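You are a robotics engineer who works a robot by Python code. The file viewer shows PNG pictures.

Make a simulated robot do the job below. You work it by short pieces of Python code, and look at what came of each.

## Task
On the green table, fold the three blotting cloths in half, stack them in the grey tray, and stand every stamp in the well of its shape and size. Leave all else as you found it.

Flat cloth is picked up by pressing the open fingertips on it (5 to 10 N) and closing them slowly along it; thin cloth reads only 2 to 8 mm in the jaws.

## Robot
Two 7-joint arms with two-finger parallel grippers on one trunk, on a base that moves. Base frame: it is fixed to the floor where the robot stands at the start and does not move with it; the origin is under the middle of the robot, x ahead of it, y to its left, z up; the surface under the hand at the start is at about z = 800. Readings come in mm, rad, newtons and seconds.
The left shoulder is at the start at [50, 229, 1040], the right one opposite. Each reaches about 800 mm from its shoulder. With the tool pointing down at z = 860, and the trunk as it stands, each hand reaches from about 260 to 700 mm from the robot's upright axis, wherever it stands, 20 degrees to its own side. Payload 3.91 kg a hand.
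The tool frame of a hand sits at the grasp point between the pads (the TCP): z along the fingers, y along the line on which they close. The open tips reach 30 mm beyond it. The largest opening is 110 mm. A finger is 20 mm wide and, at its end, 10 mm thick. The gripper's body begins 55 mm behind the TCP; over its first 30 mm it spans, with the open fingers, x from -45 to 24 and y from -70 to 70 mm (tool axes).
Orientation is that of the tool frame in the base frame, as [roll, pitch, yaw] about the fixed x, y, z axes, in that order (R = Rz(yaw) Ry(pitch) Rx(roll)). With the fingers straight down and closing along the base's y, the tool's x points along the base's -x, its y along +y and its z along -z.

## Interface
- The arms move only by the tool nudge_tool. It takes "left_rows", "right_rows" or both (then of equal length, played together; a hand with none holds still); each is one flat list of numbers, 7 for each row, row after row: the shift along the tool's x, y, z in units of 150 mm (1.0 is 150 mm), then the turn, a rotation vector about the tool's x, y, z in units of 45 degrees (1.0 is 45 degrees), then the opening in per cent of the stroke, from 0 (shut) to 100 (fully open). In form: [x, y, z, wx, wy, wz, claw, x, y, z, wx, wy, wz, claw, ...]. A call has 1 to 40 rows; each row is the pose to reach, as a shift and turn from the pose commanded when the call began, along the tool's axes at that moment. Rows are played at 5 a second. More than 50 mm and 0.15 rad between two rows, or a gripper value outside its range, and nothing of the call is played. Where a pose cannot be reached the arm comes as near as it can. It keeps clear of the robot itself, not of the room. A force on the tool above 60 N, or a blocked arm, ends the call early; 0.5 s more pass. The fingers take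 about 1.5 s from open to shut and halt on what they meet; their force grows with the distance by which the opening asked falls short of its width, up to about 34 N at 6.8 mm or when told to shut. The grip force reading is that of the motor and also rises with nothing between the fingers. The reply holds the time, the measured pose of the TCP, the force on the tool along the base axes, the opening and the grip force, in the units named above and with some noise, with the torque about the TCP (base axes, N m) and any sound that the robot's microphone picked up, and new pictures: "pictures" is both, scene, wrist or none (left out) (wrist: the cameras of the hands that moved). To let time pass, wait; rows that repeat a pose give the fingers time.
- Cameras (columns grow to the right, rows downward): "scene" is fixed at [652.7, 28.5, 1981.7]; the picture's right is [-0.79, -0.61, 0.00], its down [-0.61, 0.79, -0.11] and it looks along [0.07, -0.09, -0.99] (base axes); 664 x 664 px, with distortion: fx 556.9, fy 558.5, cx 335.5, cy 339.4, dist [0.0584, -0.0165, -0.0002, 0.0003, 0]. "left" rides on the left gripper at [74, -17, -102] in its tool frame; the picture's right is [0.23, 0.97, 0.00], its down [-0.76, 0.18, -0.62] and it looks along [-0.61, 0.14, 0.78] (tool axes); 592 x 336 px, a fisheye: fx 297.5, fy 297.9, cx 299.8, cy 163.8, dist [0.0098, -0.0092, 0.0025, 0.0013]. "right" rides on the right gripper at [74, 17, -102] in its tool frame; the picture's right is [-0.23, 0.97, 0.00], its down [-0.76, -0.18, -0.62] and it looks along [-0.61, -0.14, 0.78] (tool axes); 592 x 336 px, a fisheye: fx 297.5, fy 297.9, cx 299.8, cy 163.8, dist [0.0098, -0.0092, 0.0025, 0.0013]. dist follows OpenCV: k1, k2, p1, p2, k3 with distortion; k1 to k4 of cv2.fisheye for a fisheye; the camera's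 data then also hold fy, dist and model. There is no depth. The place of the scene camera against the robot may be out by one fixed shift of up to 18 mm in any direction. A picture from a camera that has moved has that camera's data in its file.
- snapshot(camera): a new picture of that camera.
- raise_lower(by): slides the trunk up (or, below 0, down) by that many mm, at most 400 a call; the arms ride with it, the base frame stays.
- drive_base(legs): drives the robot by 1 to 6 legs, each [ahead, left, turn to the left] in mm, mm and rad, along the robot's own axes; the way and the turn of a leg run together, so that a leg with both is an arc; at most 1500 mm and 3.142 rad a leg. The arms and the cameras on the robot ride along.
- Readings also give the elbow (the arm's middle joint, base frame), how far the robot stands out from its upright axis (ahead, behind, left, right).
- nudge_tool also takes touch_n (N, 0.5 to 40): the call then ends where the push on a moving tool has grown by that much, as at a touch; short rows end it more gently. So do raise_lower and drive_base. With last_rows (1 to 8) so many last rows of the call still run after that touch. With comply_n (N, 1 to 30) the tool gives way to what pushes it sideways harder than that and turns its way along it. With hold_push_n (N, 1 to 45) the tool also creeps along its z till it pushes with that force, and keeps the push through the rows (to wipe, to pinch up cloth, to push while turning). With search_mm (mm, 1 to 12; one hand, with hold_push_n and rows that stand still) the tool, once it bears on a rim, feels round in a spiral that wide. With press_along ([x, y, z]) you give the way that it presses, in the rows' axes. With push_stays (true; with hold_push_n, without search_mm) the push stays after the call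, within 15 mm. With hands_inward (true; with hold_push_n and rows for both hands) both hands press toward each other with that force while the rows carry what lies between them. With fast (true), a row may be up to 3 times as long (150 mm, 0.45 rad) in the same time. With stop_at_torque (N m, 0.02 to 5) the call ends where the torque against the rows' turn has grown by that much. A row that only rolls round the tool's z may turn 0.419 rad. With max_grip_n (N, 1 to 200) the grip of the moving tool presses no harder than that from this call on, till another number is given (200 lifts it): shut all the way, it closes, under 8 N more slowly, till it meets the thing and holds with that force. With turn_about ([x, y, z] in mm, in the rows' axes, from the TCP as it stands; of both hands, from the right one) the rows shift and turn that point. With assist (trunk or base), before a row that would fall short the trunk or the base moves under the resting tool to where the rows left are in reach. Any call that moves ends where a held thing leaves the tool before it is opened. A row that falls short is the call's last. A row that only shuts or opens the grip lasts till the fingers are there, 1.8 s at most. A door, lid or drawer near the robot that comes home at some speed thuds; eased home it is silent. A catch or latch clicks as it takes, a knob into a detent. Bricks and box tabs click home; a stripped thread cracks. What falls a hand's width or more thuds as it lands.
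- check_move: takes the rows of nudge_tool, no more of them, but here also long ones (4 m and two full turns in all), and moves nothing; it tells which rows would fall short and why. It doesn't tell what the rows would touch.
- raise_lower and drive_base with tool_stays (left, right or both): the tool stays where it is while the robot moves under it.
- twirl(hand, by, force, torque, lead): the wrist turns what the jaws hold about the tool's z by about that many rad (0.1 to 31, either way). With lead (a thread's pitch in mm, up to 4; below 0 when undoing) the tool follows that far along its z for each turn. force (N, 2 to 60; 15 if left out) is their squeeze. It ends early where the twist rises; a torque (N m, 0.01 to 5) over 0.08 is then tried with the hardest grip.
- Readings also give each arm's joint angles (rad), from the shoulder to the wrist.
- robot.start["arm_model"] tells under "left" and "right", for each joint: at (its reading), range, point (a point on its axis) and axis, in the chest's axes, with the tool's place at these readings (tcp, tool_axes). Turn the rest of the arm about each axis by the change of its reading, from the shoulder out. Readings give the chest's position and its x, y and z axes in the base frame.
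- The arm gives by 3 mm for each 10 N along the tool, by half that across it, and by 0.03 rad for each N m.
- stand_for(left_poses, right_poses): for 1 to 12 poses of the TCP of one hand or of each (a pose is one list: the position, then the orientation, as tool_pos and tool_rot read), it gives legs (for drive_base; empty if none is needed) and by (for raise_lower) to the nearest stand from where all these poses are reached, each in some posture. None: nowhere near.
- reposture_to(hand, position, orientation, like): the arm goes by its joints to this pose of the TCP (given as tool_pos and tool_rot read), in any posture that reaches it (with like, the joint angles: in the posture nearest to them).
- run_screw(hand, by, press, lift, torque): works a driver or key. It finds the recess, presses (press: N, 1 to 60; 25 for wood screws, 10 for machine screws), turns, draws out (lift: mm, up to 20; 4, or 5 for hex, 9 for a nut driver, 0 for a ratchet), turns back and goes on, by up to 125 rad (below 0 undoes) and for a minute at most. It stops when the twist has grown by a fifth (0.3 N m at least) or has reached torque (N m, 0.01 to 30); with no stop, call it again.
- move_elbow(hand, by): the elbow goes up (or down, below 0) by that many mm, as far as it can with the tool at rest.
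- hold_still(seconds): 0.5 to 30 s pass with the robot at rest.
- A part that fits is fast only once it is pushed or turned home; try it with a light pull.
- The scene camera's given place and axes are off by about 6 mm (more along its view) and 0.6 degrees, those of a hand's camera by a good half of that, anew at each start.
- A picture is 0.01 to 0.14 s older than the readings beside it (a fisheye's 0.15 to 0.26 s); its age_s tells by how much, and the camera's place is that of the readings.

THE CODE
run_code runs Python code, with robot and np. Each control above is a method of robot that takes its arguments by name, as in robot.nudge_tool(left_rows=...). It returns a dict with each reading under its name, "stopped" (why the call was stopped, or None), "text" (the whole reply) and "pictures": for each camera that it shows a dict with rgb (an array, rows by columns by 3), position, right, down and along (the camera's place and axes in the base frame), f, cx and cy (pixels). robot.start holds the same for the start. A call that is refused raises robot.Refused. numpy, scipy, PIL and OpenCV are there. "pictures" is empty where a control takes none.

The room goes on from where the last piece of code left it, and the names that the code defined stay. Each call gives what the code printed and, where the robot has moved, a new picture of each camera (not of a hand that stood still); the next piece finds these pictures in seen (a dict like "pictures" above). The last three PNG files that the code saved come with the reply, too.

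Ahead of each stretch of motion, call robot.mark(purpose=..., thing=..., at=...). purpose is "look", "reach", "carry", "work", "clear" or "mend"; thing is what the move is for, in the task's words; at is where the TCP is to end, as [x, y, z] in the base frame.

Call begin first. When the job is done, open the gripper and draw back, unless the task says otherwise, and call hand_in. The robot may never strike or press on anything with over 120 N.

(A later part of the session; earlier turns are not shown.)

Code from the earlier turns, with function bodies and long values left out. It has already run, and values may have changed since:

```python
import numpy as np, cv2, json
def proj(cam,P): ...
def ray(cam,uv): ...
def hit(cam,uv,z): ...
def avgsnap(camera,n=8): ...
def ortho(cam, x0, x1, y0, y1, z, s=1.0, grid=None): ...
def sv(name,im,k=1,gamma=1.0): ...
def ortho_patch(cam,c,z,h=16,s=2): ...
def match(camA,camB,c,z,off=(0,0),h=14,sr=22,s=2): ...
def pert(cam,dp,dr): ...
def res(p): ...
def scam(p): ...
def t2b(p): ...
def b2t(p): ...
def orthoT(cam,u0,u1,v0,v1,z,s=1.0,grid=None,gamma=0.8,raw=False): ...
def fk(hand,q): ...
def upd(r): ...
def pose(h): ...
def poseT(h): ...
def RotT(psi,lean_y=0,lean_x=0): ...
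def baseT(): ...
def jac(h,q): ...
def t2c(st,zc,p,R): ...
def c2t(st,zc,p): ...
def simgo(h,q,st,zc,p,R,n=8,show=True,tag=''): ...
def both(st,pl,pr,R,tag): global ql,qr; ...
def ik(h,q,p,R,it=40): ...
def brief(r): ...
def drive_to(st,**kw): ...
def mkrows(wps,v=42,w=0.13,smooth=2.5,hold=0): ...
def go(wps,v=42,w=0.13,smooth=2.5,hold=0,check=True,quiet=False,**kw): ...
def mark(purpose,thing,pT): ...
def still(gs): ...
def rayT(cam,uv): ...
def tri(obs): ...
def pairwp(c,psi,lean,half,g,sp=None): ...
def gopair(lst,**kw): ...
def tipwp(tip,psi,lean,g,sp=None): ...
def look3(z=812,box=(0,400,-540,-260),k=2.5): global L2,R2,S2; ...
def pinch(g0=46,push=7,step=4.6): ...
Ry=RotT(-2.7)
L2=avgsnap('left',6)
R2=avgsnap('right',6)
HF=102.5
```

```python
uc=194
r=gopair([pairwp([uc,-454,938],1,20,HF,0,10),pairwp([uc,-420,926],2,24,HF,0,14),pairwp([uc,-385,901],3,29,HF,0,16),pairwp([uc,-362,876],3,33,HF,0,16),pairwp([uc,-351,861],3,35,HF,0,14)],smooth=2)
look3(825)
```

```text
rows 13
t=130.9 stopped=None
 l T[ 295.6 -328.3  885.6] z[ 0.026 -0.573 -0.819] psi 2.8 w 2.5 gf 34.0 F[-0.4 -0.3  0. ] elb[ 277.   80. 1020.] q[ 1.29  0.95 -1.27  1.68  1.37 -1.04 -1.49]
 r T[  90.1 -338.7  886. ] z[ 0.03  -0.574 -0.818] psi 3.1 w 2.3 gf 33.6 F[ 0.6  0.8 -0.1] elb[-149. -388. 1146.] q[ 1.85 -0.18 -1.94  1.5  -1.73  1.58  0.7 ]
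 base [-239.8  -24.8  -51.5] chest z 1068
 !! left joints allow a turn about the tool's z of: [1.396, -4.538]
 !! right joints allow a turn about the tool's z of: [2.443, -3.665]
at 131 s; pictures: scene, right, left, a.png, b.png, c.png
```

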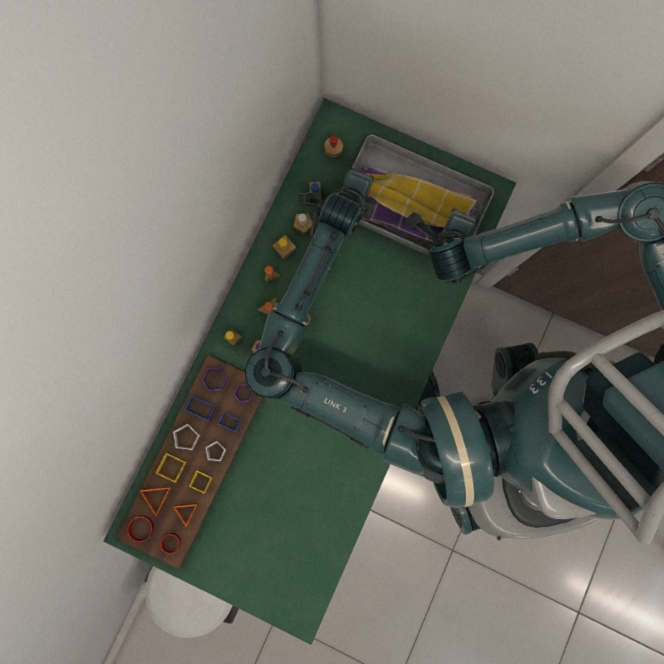

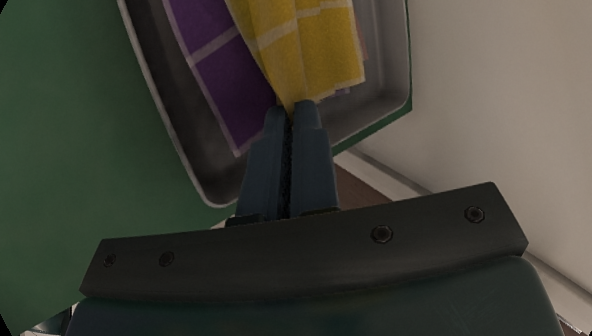

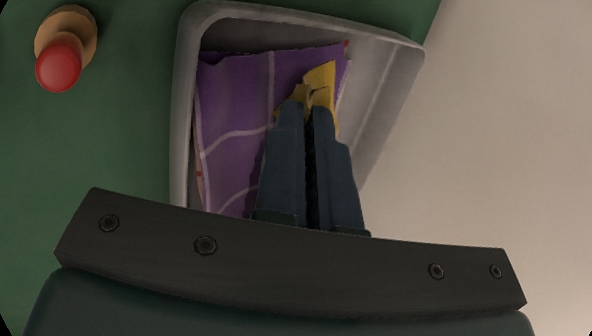

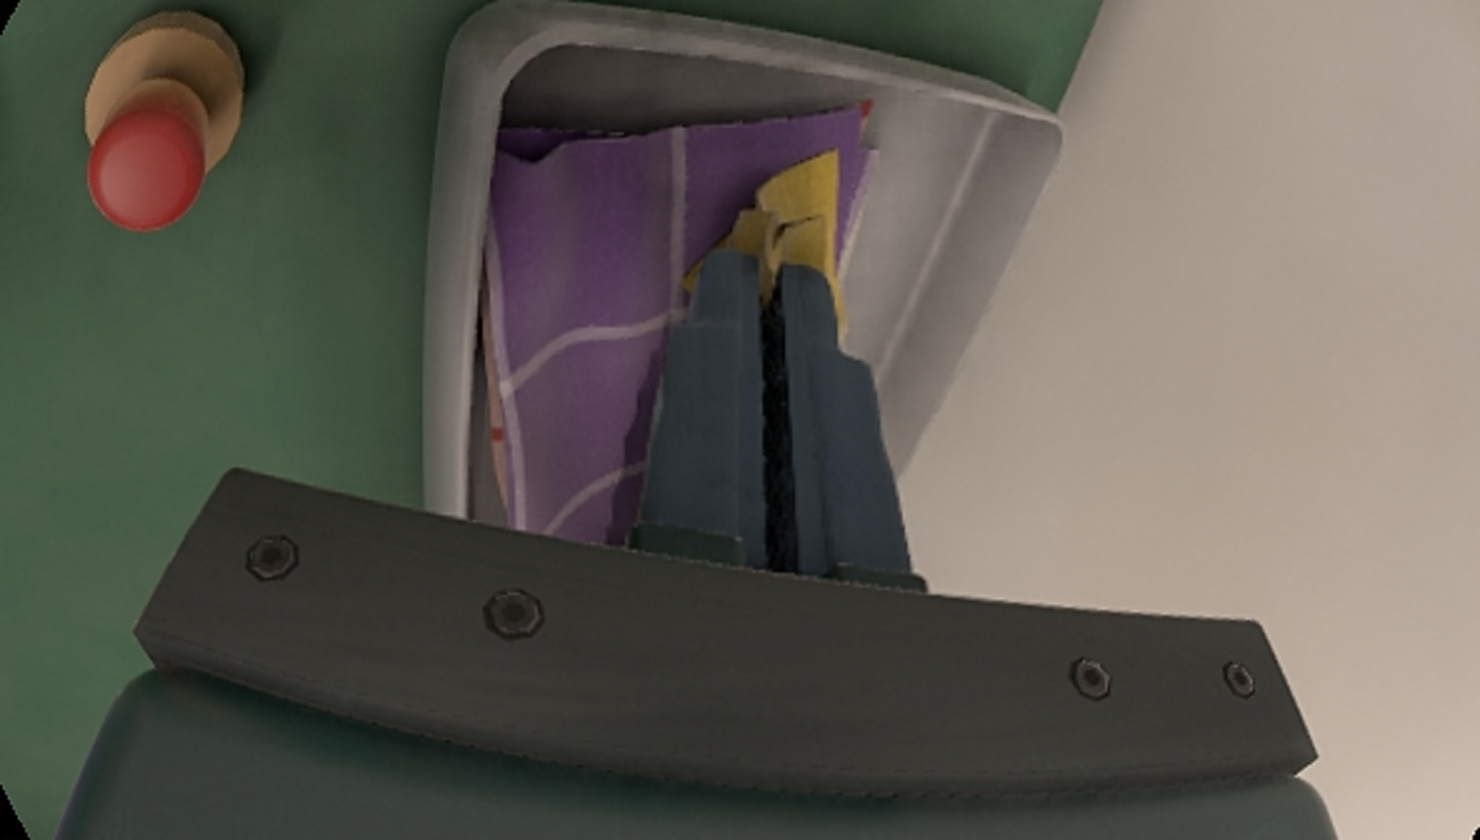

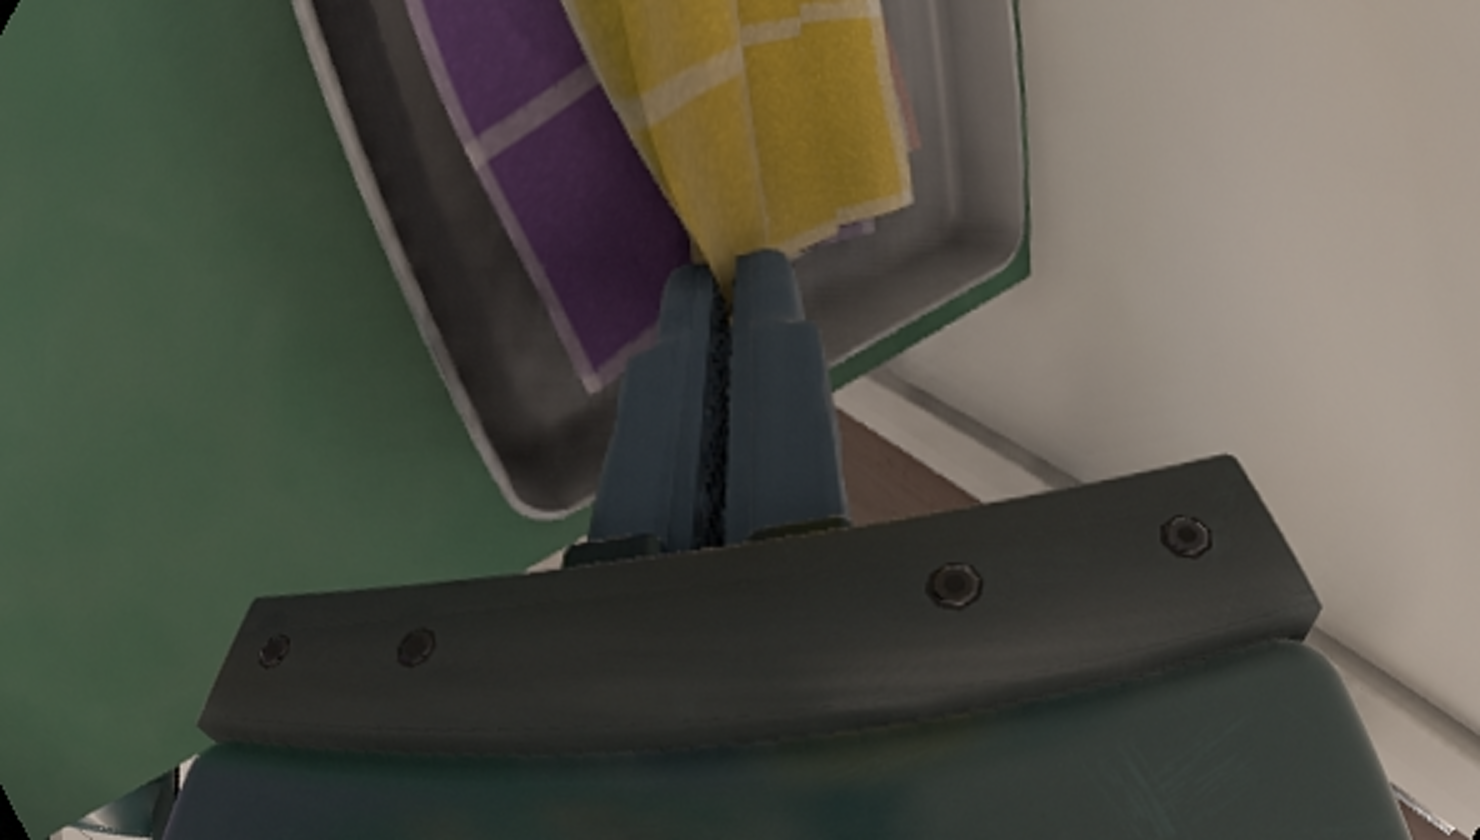

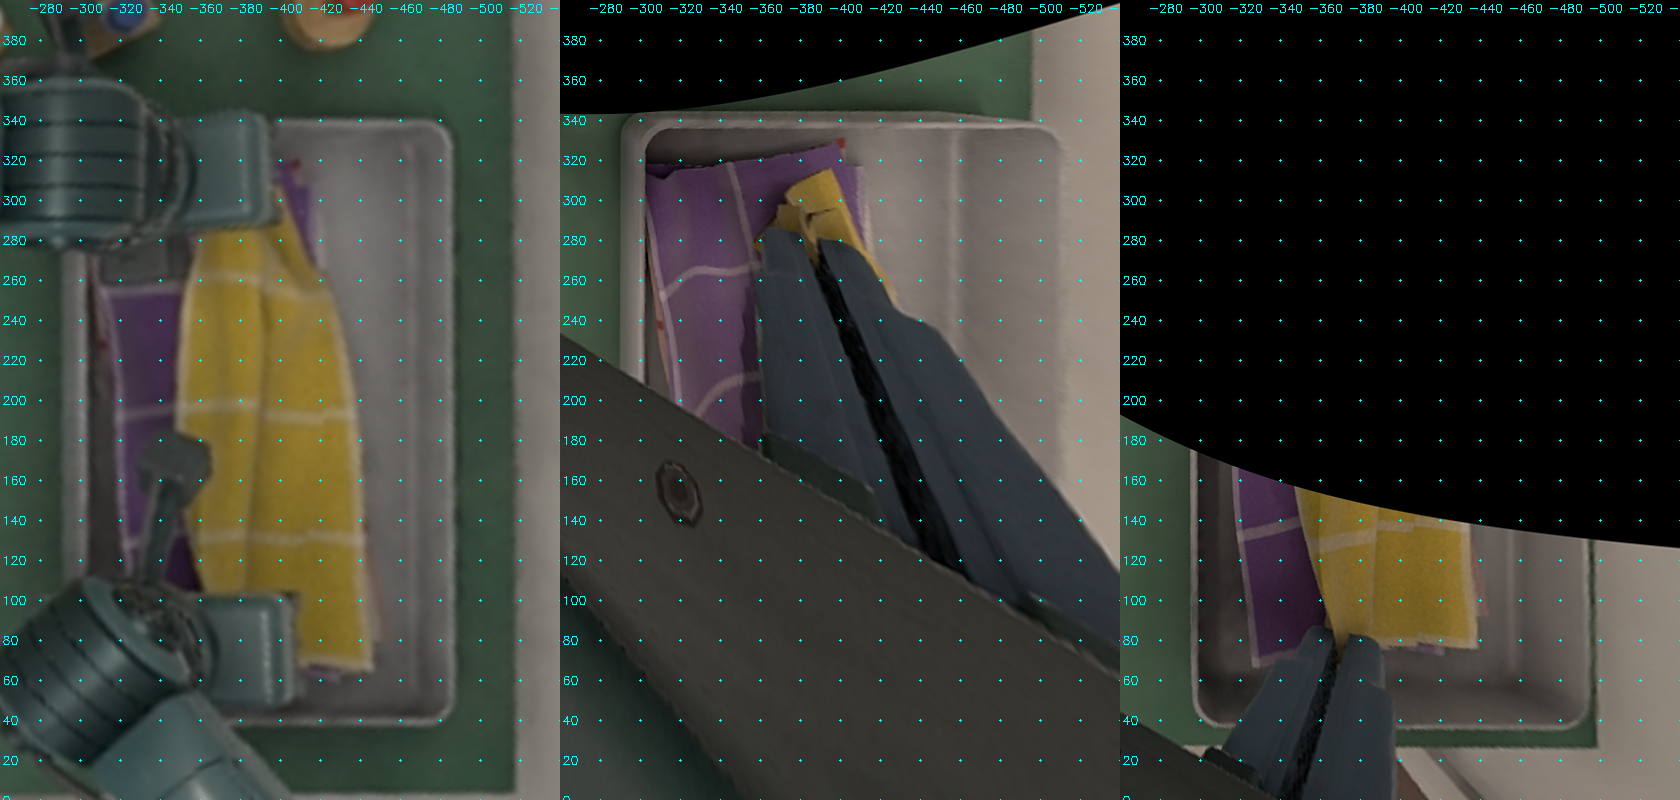

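```python
r=go({'left':[tipwp([297,-331,851],4,35,0,10)],'right':[tipwp([92,-347,852],4,35,0,10)]},smooth=2,quiet=True)
mark('clear','yellow blotting cloth',[170,-200,950])
r=go({'left':[tipwp([297,-331,852],4,35,20),tipwp([296,-305,892],4,33,26,20),tipwp([270,-215,925],0,12,46)],
      'right':[tipwp([92,-347,853],4,35,20),tipwp([91,-321,893],4,33,26,20),tipwp([80,-235,925],0,12,46)]},smooth=2)
look3(825)
```

```text
rows 9
t=134.3 stopped=None
 l T[ 270.  -208.1  954.1] z[ 0.    -0.213 -0.977] psi 0.1 w 50.0 gf 0.1 F[ 0.4 -0.6 -0.2] elb[ 278.  123. 1065.] q[ 1.5   1.11 -1.26  1.87  1.6  -1.61 -1.48]
 r T[  79.8 -227.9  954.3] z[ 0.002 -0.21  -0.978] psi -0.3 w 49.8 gf 0.1 F[-0.1  0.3  0.1] elb[-149. -383. 1157.] q[ 1.87 -0.19 -1.61  1.5  -1.42  1.64  0.78]
 base [-240.1  -24.6  -51.5] chest z 1069
 !! left joints allow a turn about the tool's z of: [1.396, -4.363]
 !! right joints allow a turn about the tool's z of: [2.269, -3.665]
at 134 s; pictures: scene, right, left, a.png, b.png, c.png
```

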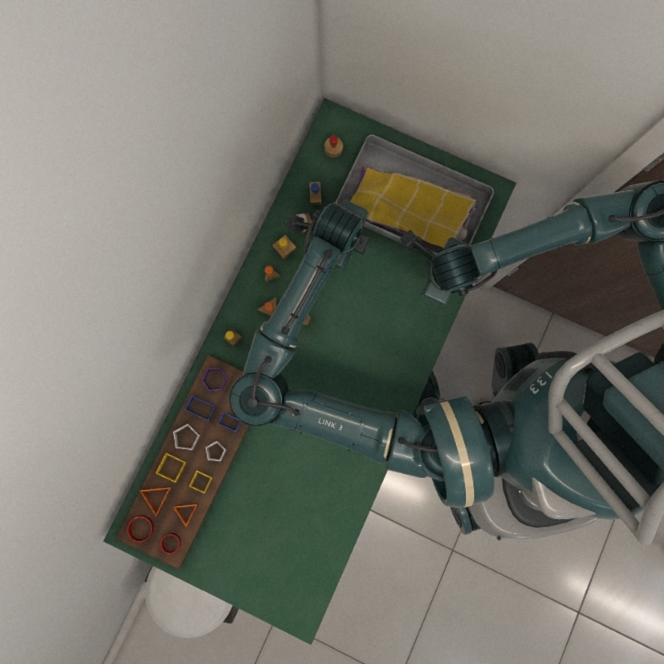

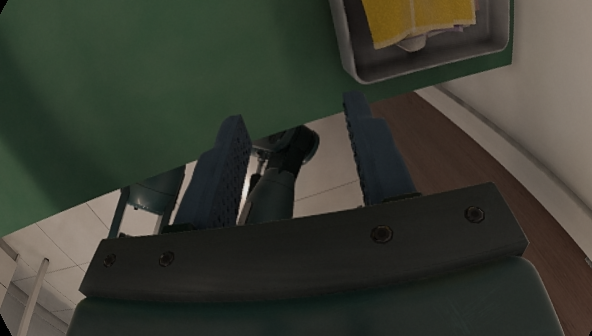

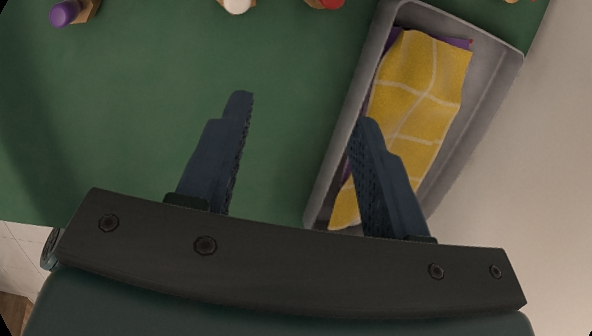

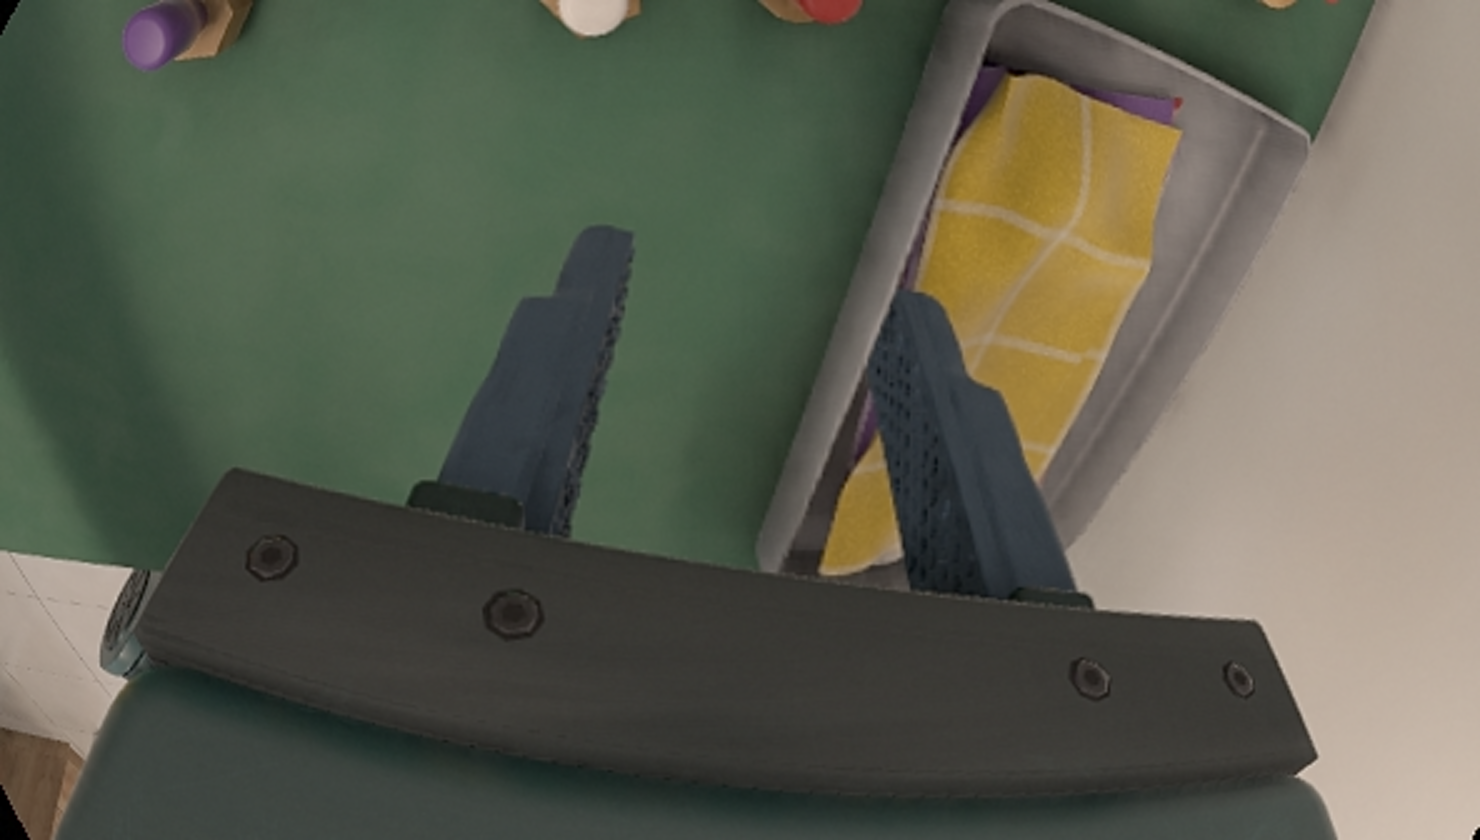

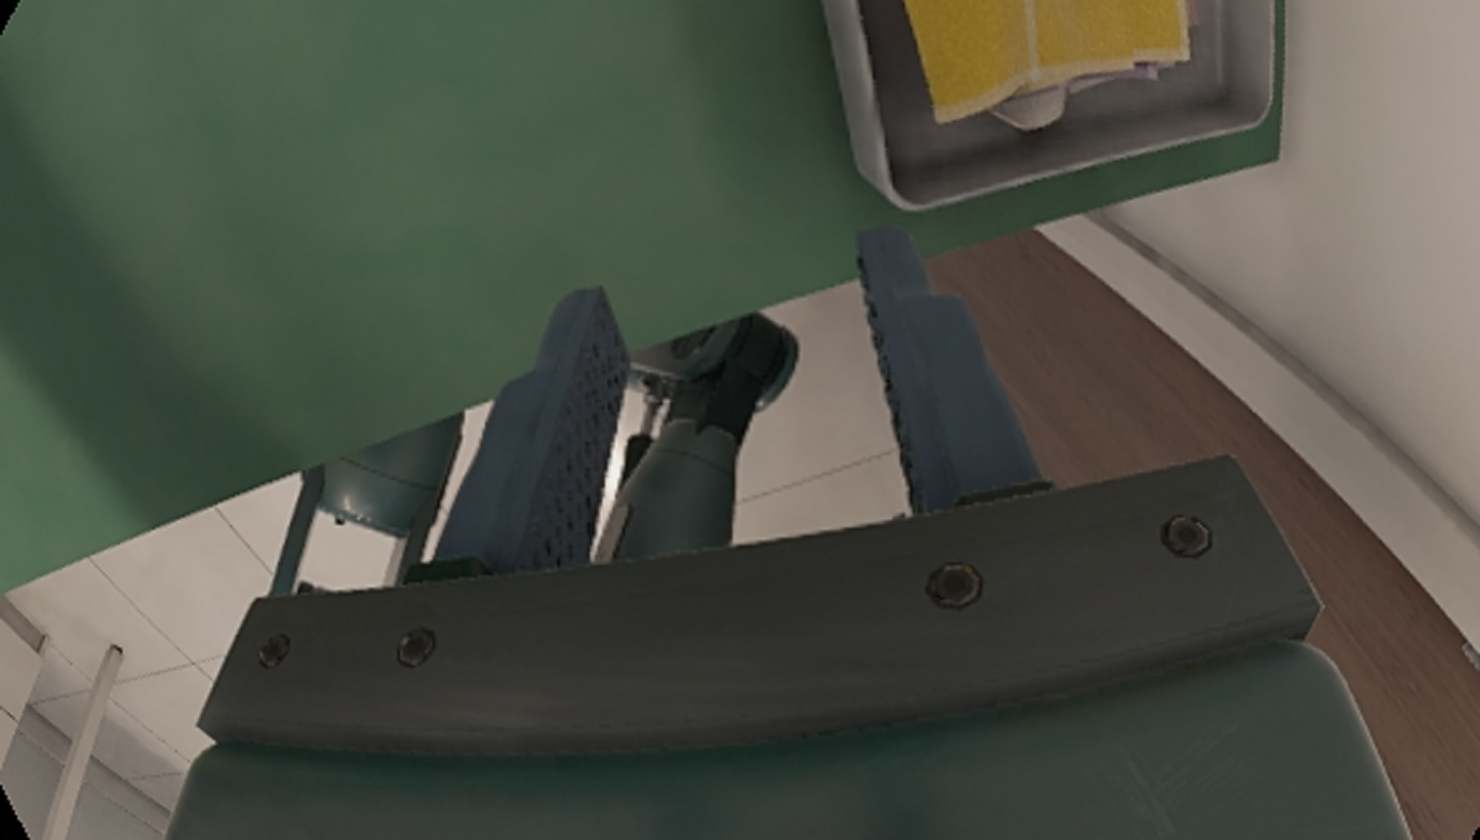

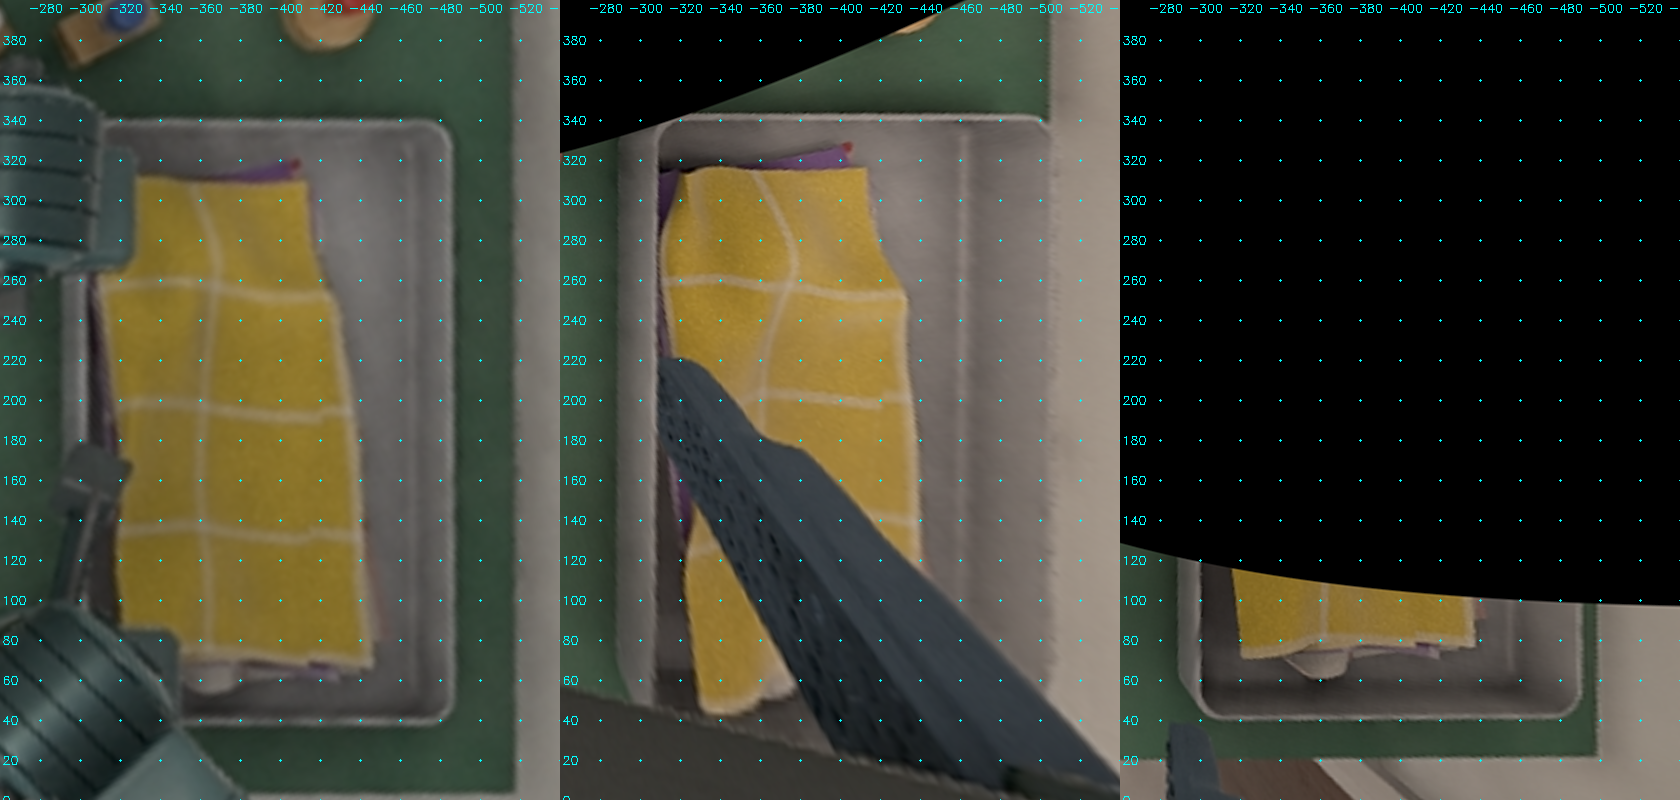

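```python
S2=scam(avgsnap('scene',16));L2=avgsnap('left',12); R2=avgsnap('right',10)
def stretch(im,lo=1,hi=99.5):
    im=np.asarray(im,np.float32); a,b=np.percentile(im,[lo,hi]); return np.clip((im-a)/(b-a)*255,0,255)
sv('a.png',stretch(L2['rgb'][10:170,360:500]),7); sv('b.png',stretch(R2['rgb'][0:70,350:500]),8); sv('c.png',stretch(orthoT(S2,40,340,-470,-290,828,4,None,1.0)))
```

```text
at 134 s; pictures: a.png, b.png, c.png
```

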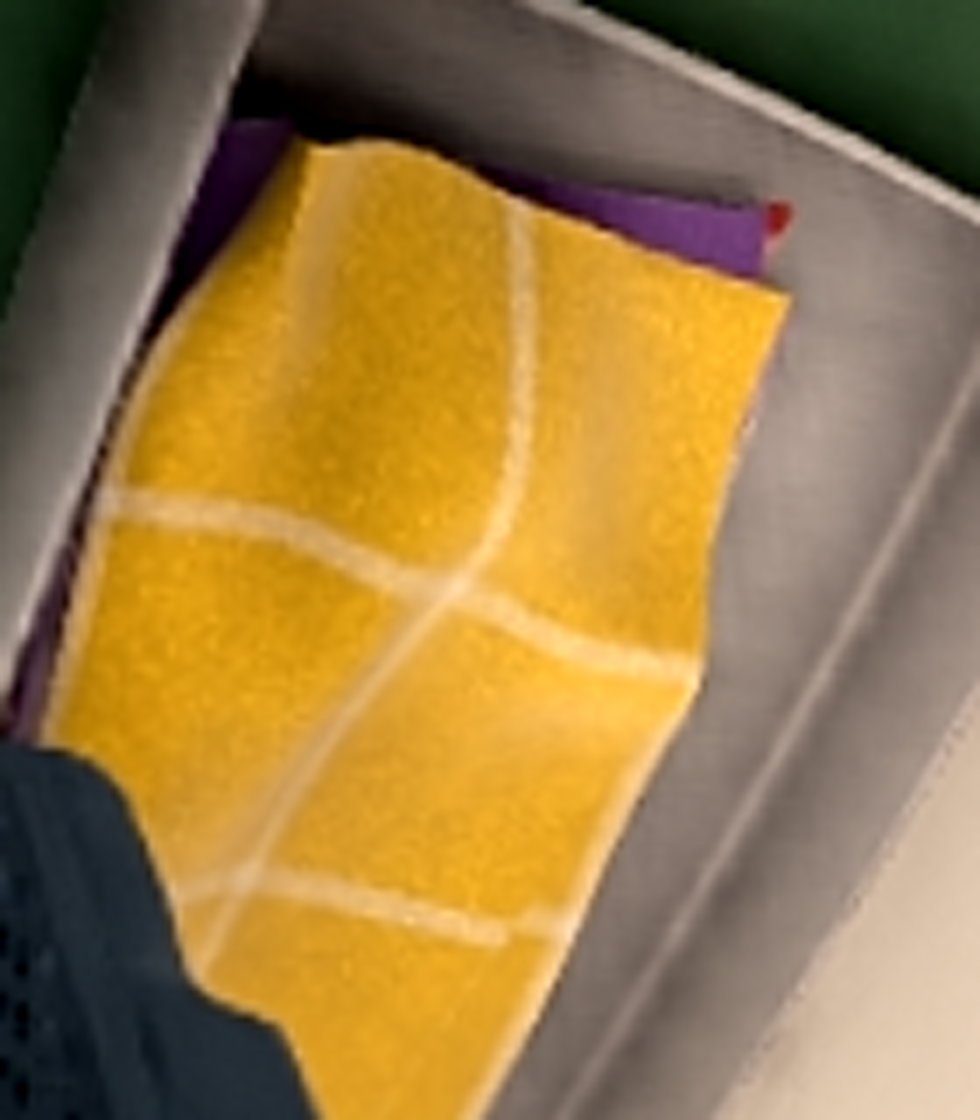

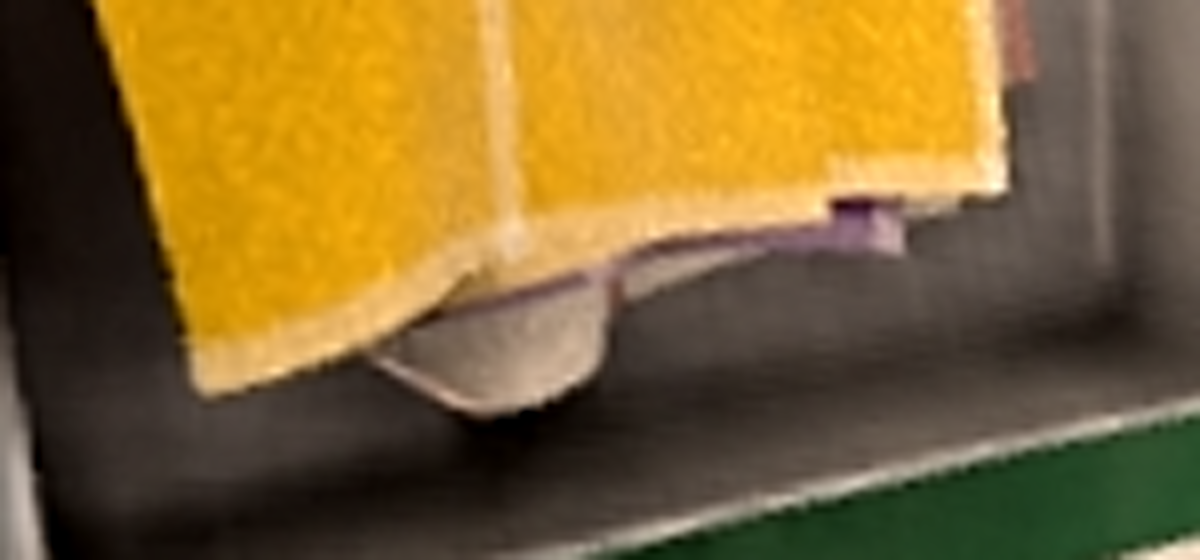

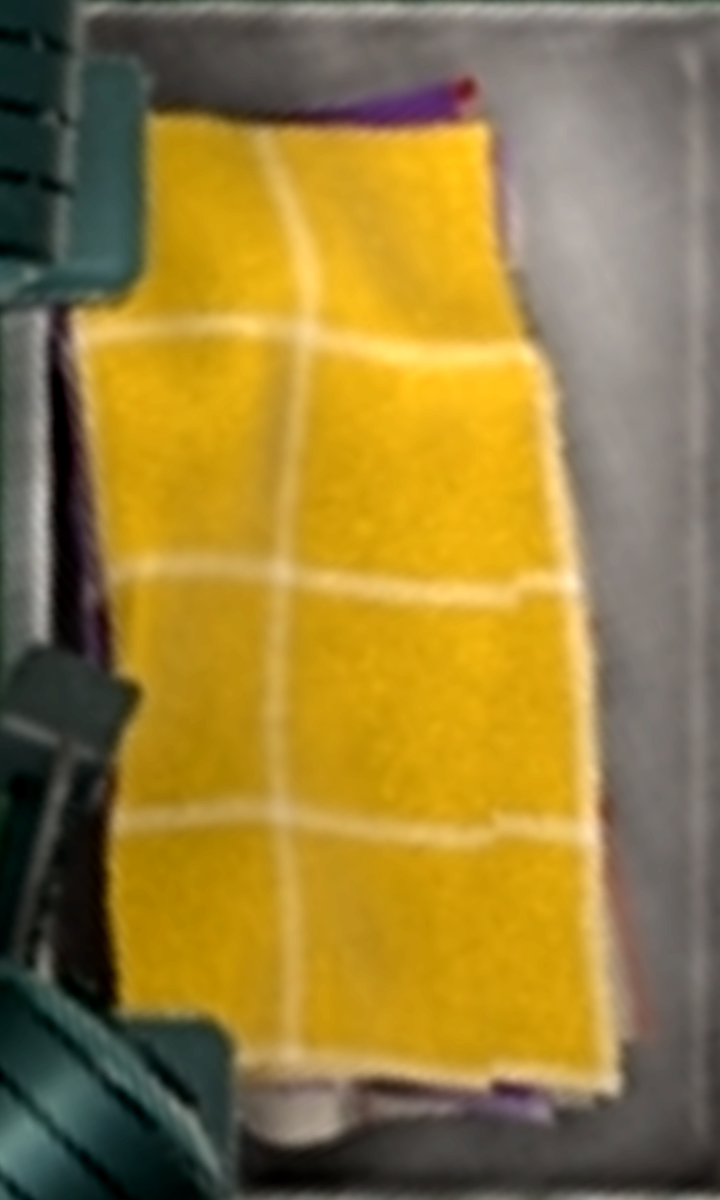

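```python
La,Ra,Sa=L2,R2,S2
mark('mend','yellow blotting cloth',[195,-328,872])
r=go({'left':[tipwp([300,-328,895],0,0,40,30)],'right':[tipwp([97,-330,895],0,0,40,30)]},smooth=2)
S2=scam(avgsnap('scene',8));L2=avgsnap('left',10); R2=avgsnap('right',10)
sv('a.png',stretch(L2['rgb'][0:230,180:480]),5); sv('b.png',stretch(R2['rgb'][0:200,180:480]),5)
sv('c.png',np.hstack([orthoT(c,200,340,-450,-280,845,4,10,0.8) for c in (La,L2)]))
```

```text
rows 6
t=136.1 stopped=None
 l T[ 300.4 -328.2  924.5] z[ 0.002  0.005 -1.   ] psi -0.0 w 43.9 gf 0.0 F[ 0.1 -0.   0. ] elb[ 259.  -36. 1066.] q[ 1.54  0.59 -1.36  1.2   1.48 -1.74 -1.64]
 r T[  98.1 -330.5  924.9] z[-0.001 -0.006 -1.   ] psi 0.1 w 43.9 gf 0.1 F[-0.1  0.3  0.1] elb[-183. -435. 1115.] q[ 1.72  0.   -1.62  1.33 -1.41  1.56  0.42]
 base [-240.   -24.6  -51.5] chest z 1069
 !! left joints allow a turn about the tool's z of: [1.222, -4.538]
 !! right joints allow a turn about the tool's z of: [2.618, -3.316]
at 136 s; pictures: scene, right, left, a.png, b.png, c.png
```

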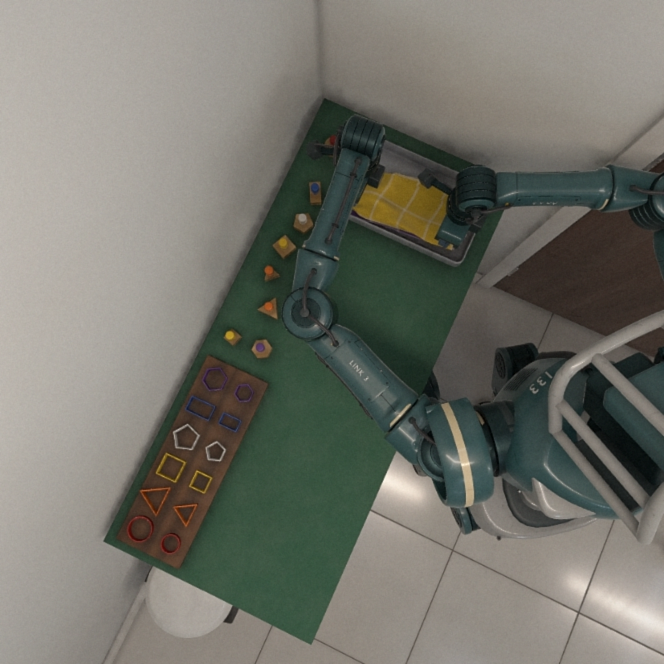

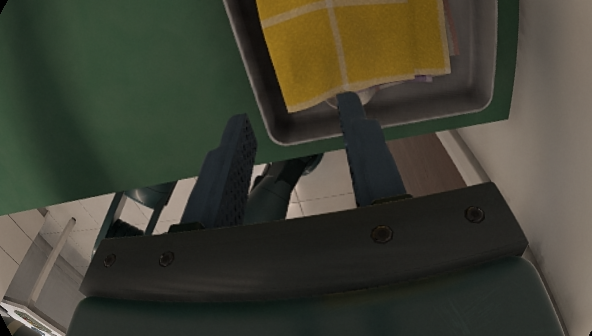

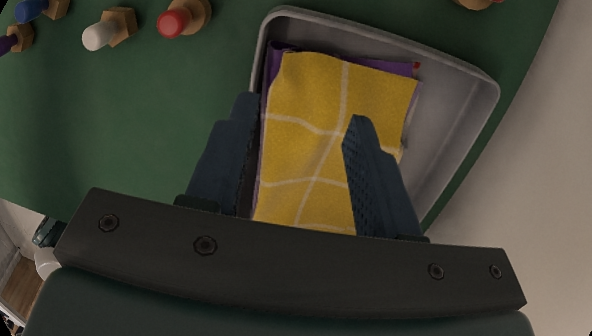

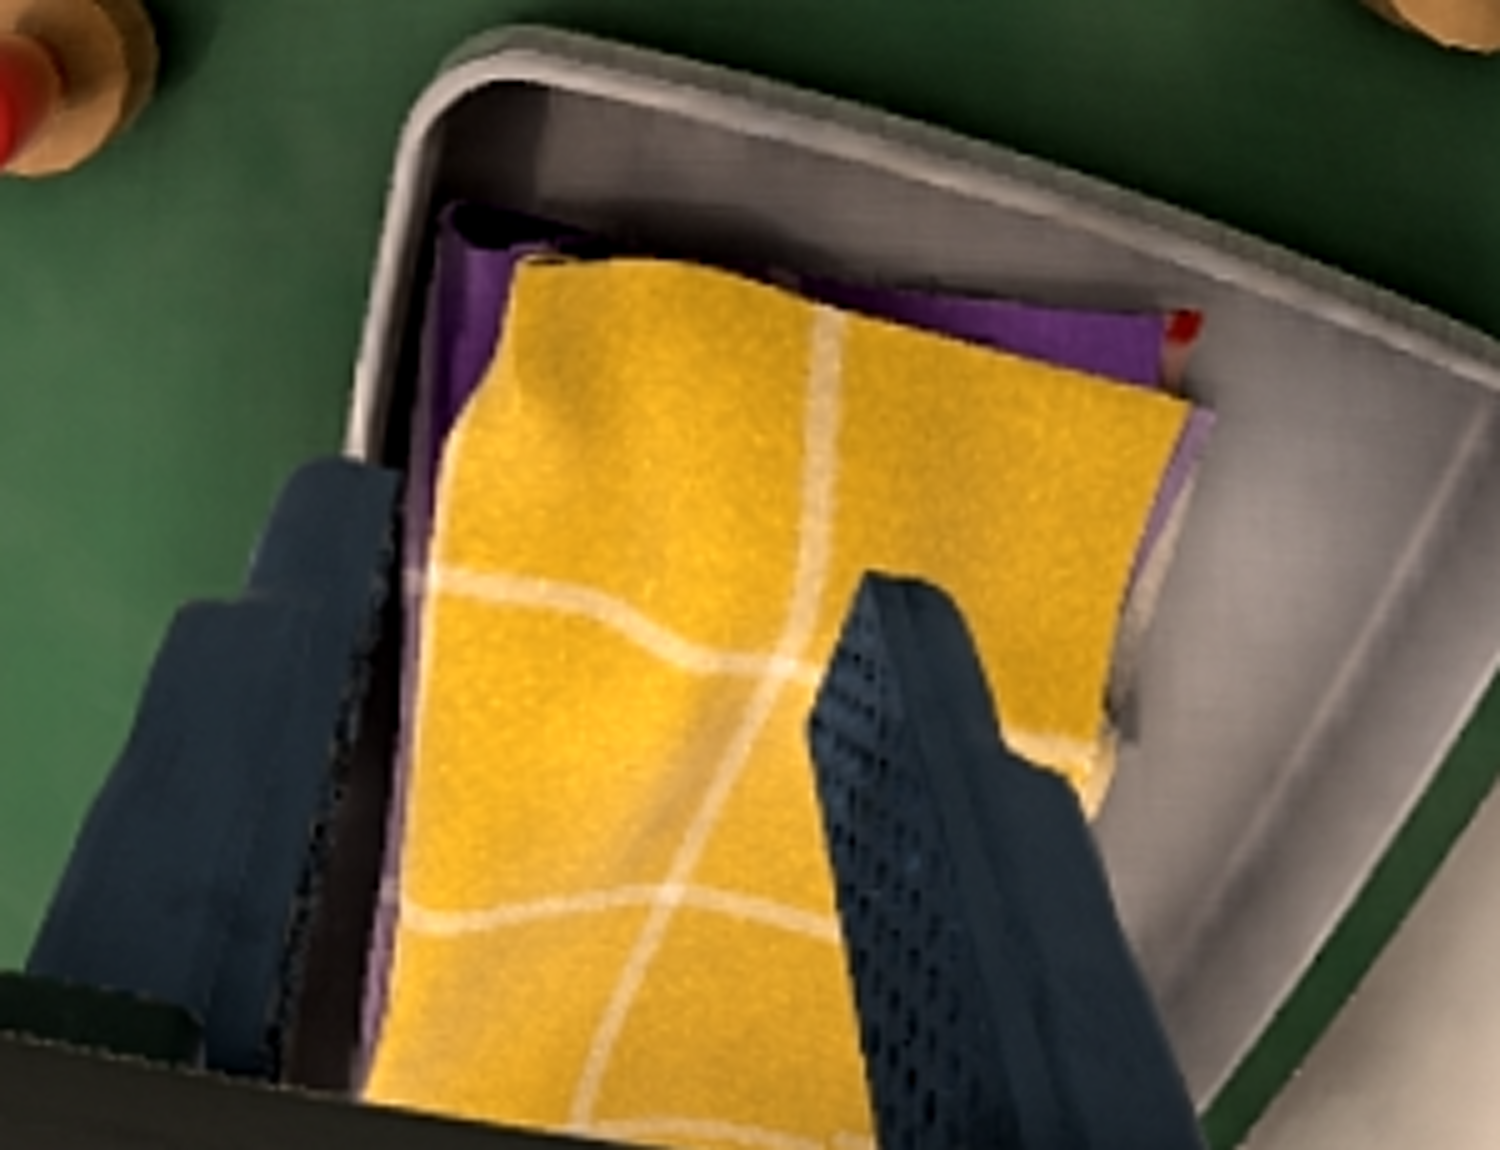

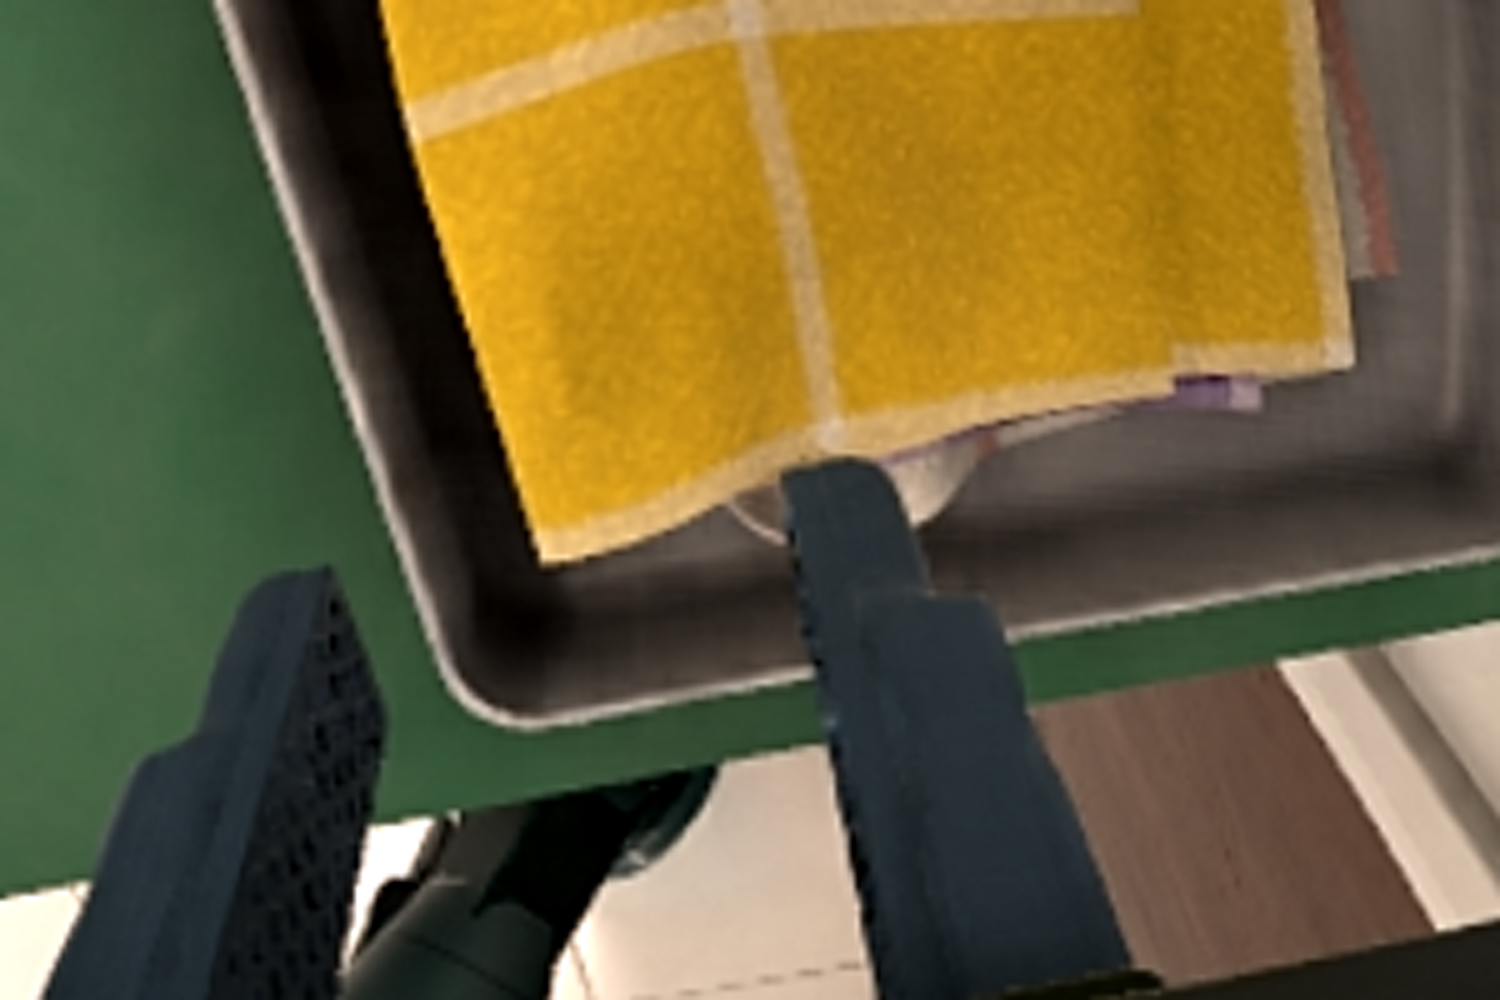

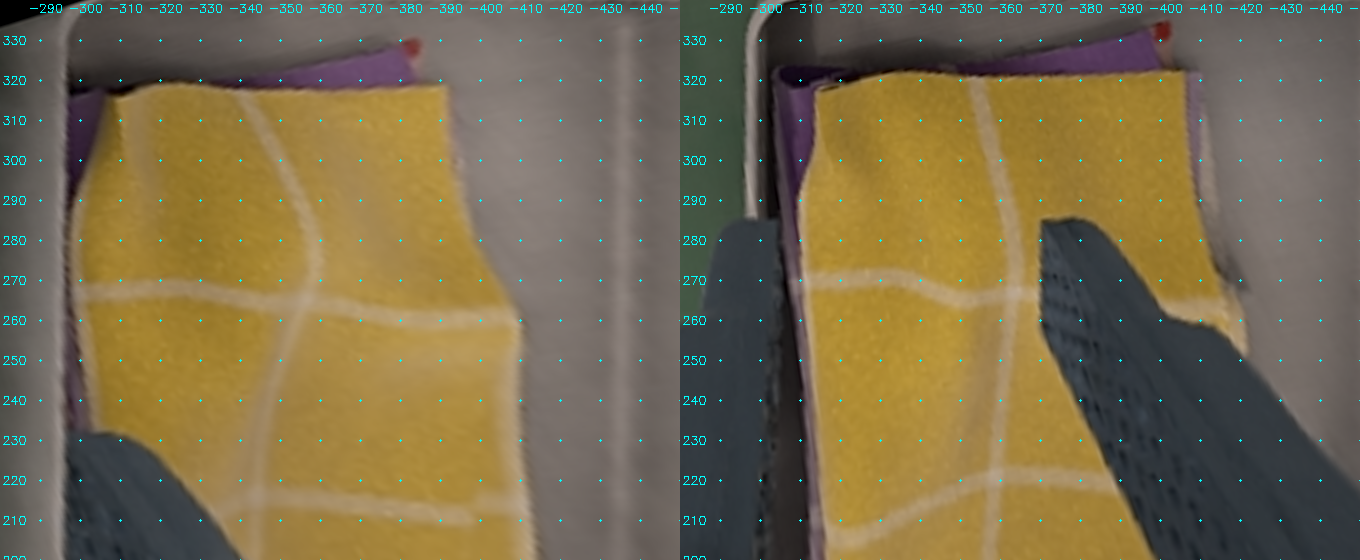

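```python
def cp(x,y,x0,y0,k): return (x0+(x+0.5)/k-0.5,y0+(y+0.5)/k-0.5)
for n,a,b in [('top far corner',(792,297),(1188,404)),('quarter far edge',(515,200),(830,310)),('qq',(455,590),(788,668)),('fold q',(110,500),(435,580)),('fold corner',(305,145),(517,262)),('mid q',(252,872),(670,893)),('red',(780,215),(1185,323))]:
    print(n,*[np.round(x,1) for x in tri([(La,cp(*a,360,10,7)),(L2,cp(*b,180,0,5))])])
for n,a,b in [('fold corner',(197,395),(541,566)),('quarter',(512,240),(830,435)),('top corner',(830,218),(1175,392)),('bottom corner',(1007,190),(1353,366))]:
    print(n,*[np.round(x,1) for x in tri([(Ra,cp(*a,350,0,8)),(R2,cp(*b,180,0,5))])])
# dense stereo by plane sweep
def sweep(cA,cB,u0,u1,v0,v1,zs,s=1.0,win=9):
    sc=[]
    for z in zs:
        a=orthoT(cA,u0,u1,v0,v1,z,s,raw=True); b=orthoT(cB,u0,u1,v0,v1,z,s,raw=True)
        a=a/cv2.GaussianBlur(a,(0,0),8).clip(5); b=b/cv2.GaussianBlur(b,(0,0),8).clip(5)
        sc.append(cv2.GaussianBlur(np.abs(a-b).sum(2),(0,0),win/2))
    return np.array(zs)[np.argmin(sc,0)]
sv('a.png',np.hstack([orthoT(c,60,160,-450,-280,845,4,10,0.8) for c in (Ra,R2)]))
```

```text
top far corner [ 315.6 -417.8  821. ] [0.4 0.4]
quarter far edge [ 314.  -359.   821.8] [0.3 0.3]
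qq [ 259.8 -367.8  832.6] [0.2 0.2]
fold q [ 259.7 -311.7  827.1] [0.5 0.5]
fold corner [ 314.2 -313.9  836.2] [0.2 0.2]
mid q [ 202.4 -364.4  822.3] [0.4 0.4]
red [ 326.2 -415.4  814. ] [0.3 0.3]
fold corner [  74.3 -315.9  836.9] [1.1 1.1]
quarter [  81.  -360.7  827.1] [0.8 0.8]
top corner [  71.4 -418.8  811.6] [1. 1.]
bottom corner [  70.9 -451.9  810.1] [1. 1.]
at 136 s; pictures: a.png
```

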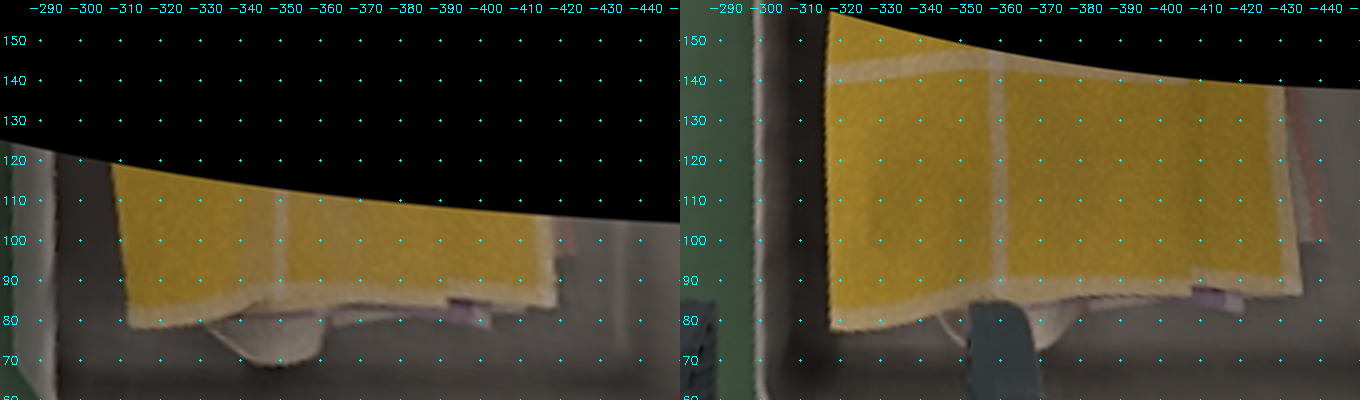

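```python
r=go({'left':[tipwp([306,-324.5,850],0,-8,25.5,20),tipwp([306,-324.5,824.5],0,-8,25.5,10)],
      'right':[tipwp([96,-329,858],0,-8,27,20),tipwp([96,-329,831],0,-8,27,10)]},smooth=2)
L2=avgsnap('left',6); R2=avgsnap('right',6)
sv('a.png',stretch(L2['rgb'][0:230,180:480]),4); sv('b.png',stretch(R2['rgb'][0:200,180:480]),4)
```

```text
rows 7
t=138.0 stopped=None
 l T[ 306.2 -328.7  854.1] z[-0.002  0.137 -0.991] psi 0.1 w 27.7 gf 0.2 F[ 0.2 -0.3  0. ] elb[ 248.  -60. 1043.] q[ 1.47  0.5  -1.47  1.04  1.45 -1.71 -1.7 ]
 r T[  95.9 -332.9  860.4] z[ 0.001  0.143 -0.99 ] psi 0.2 w 31.4 gf 0.0 F[0.2 0.2 0.3] elb[-192. -447. 1068.] q[ 1.57  0.05 -1.64  1.31 -1.42  1.45  0.34]
 base [-239.9  -24.7  -51.5] chest z 1069
 !! left joints allow a turn about the tool's z of: [1.222, -4.712]
 !! right joints allow a turn about the tool's z of: [2.618, -3.316]
at 138 s; pictures: scene, right, left, a.png, b.png
```

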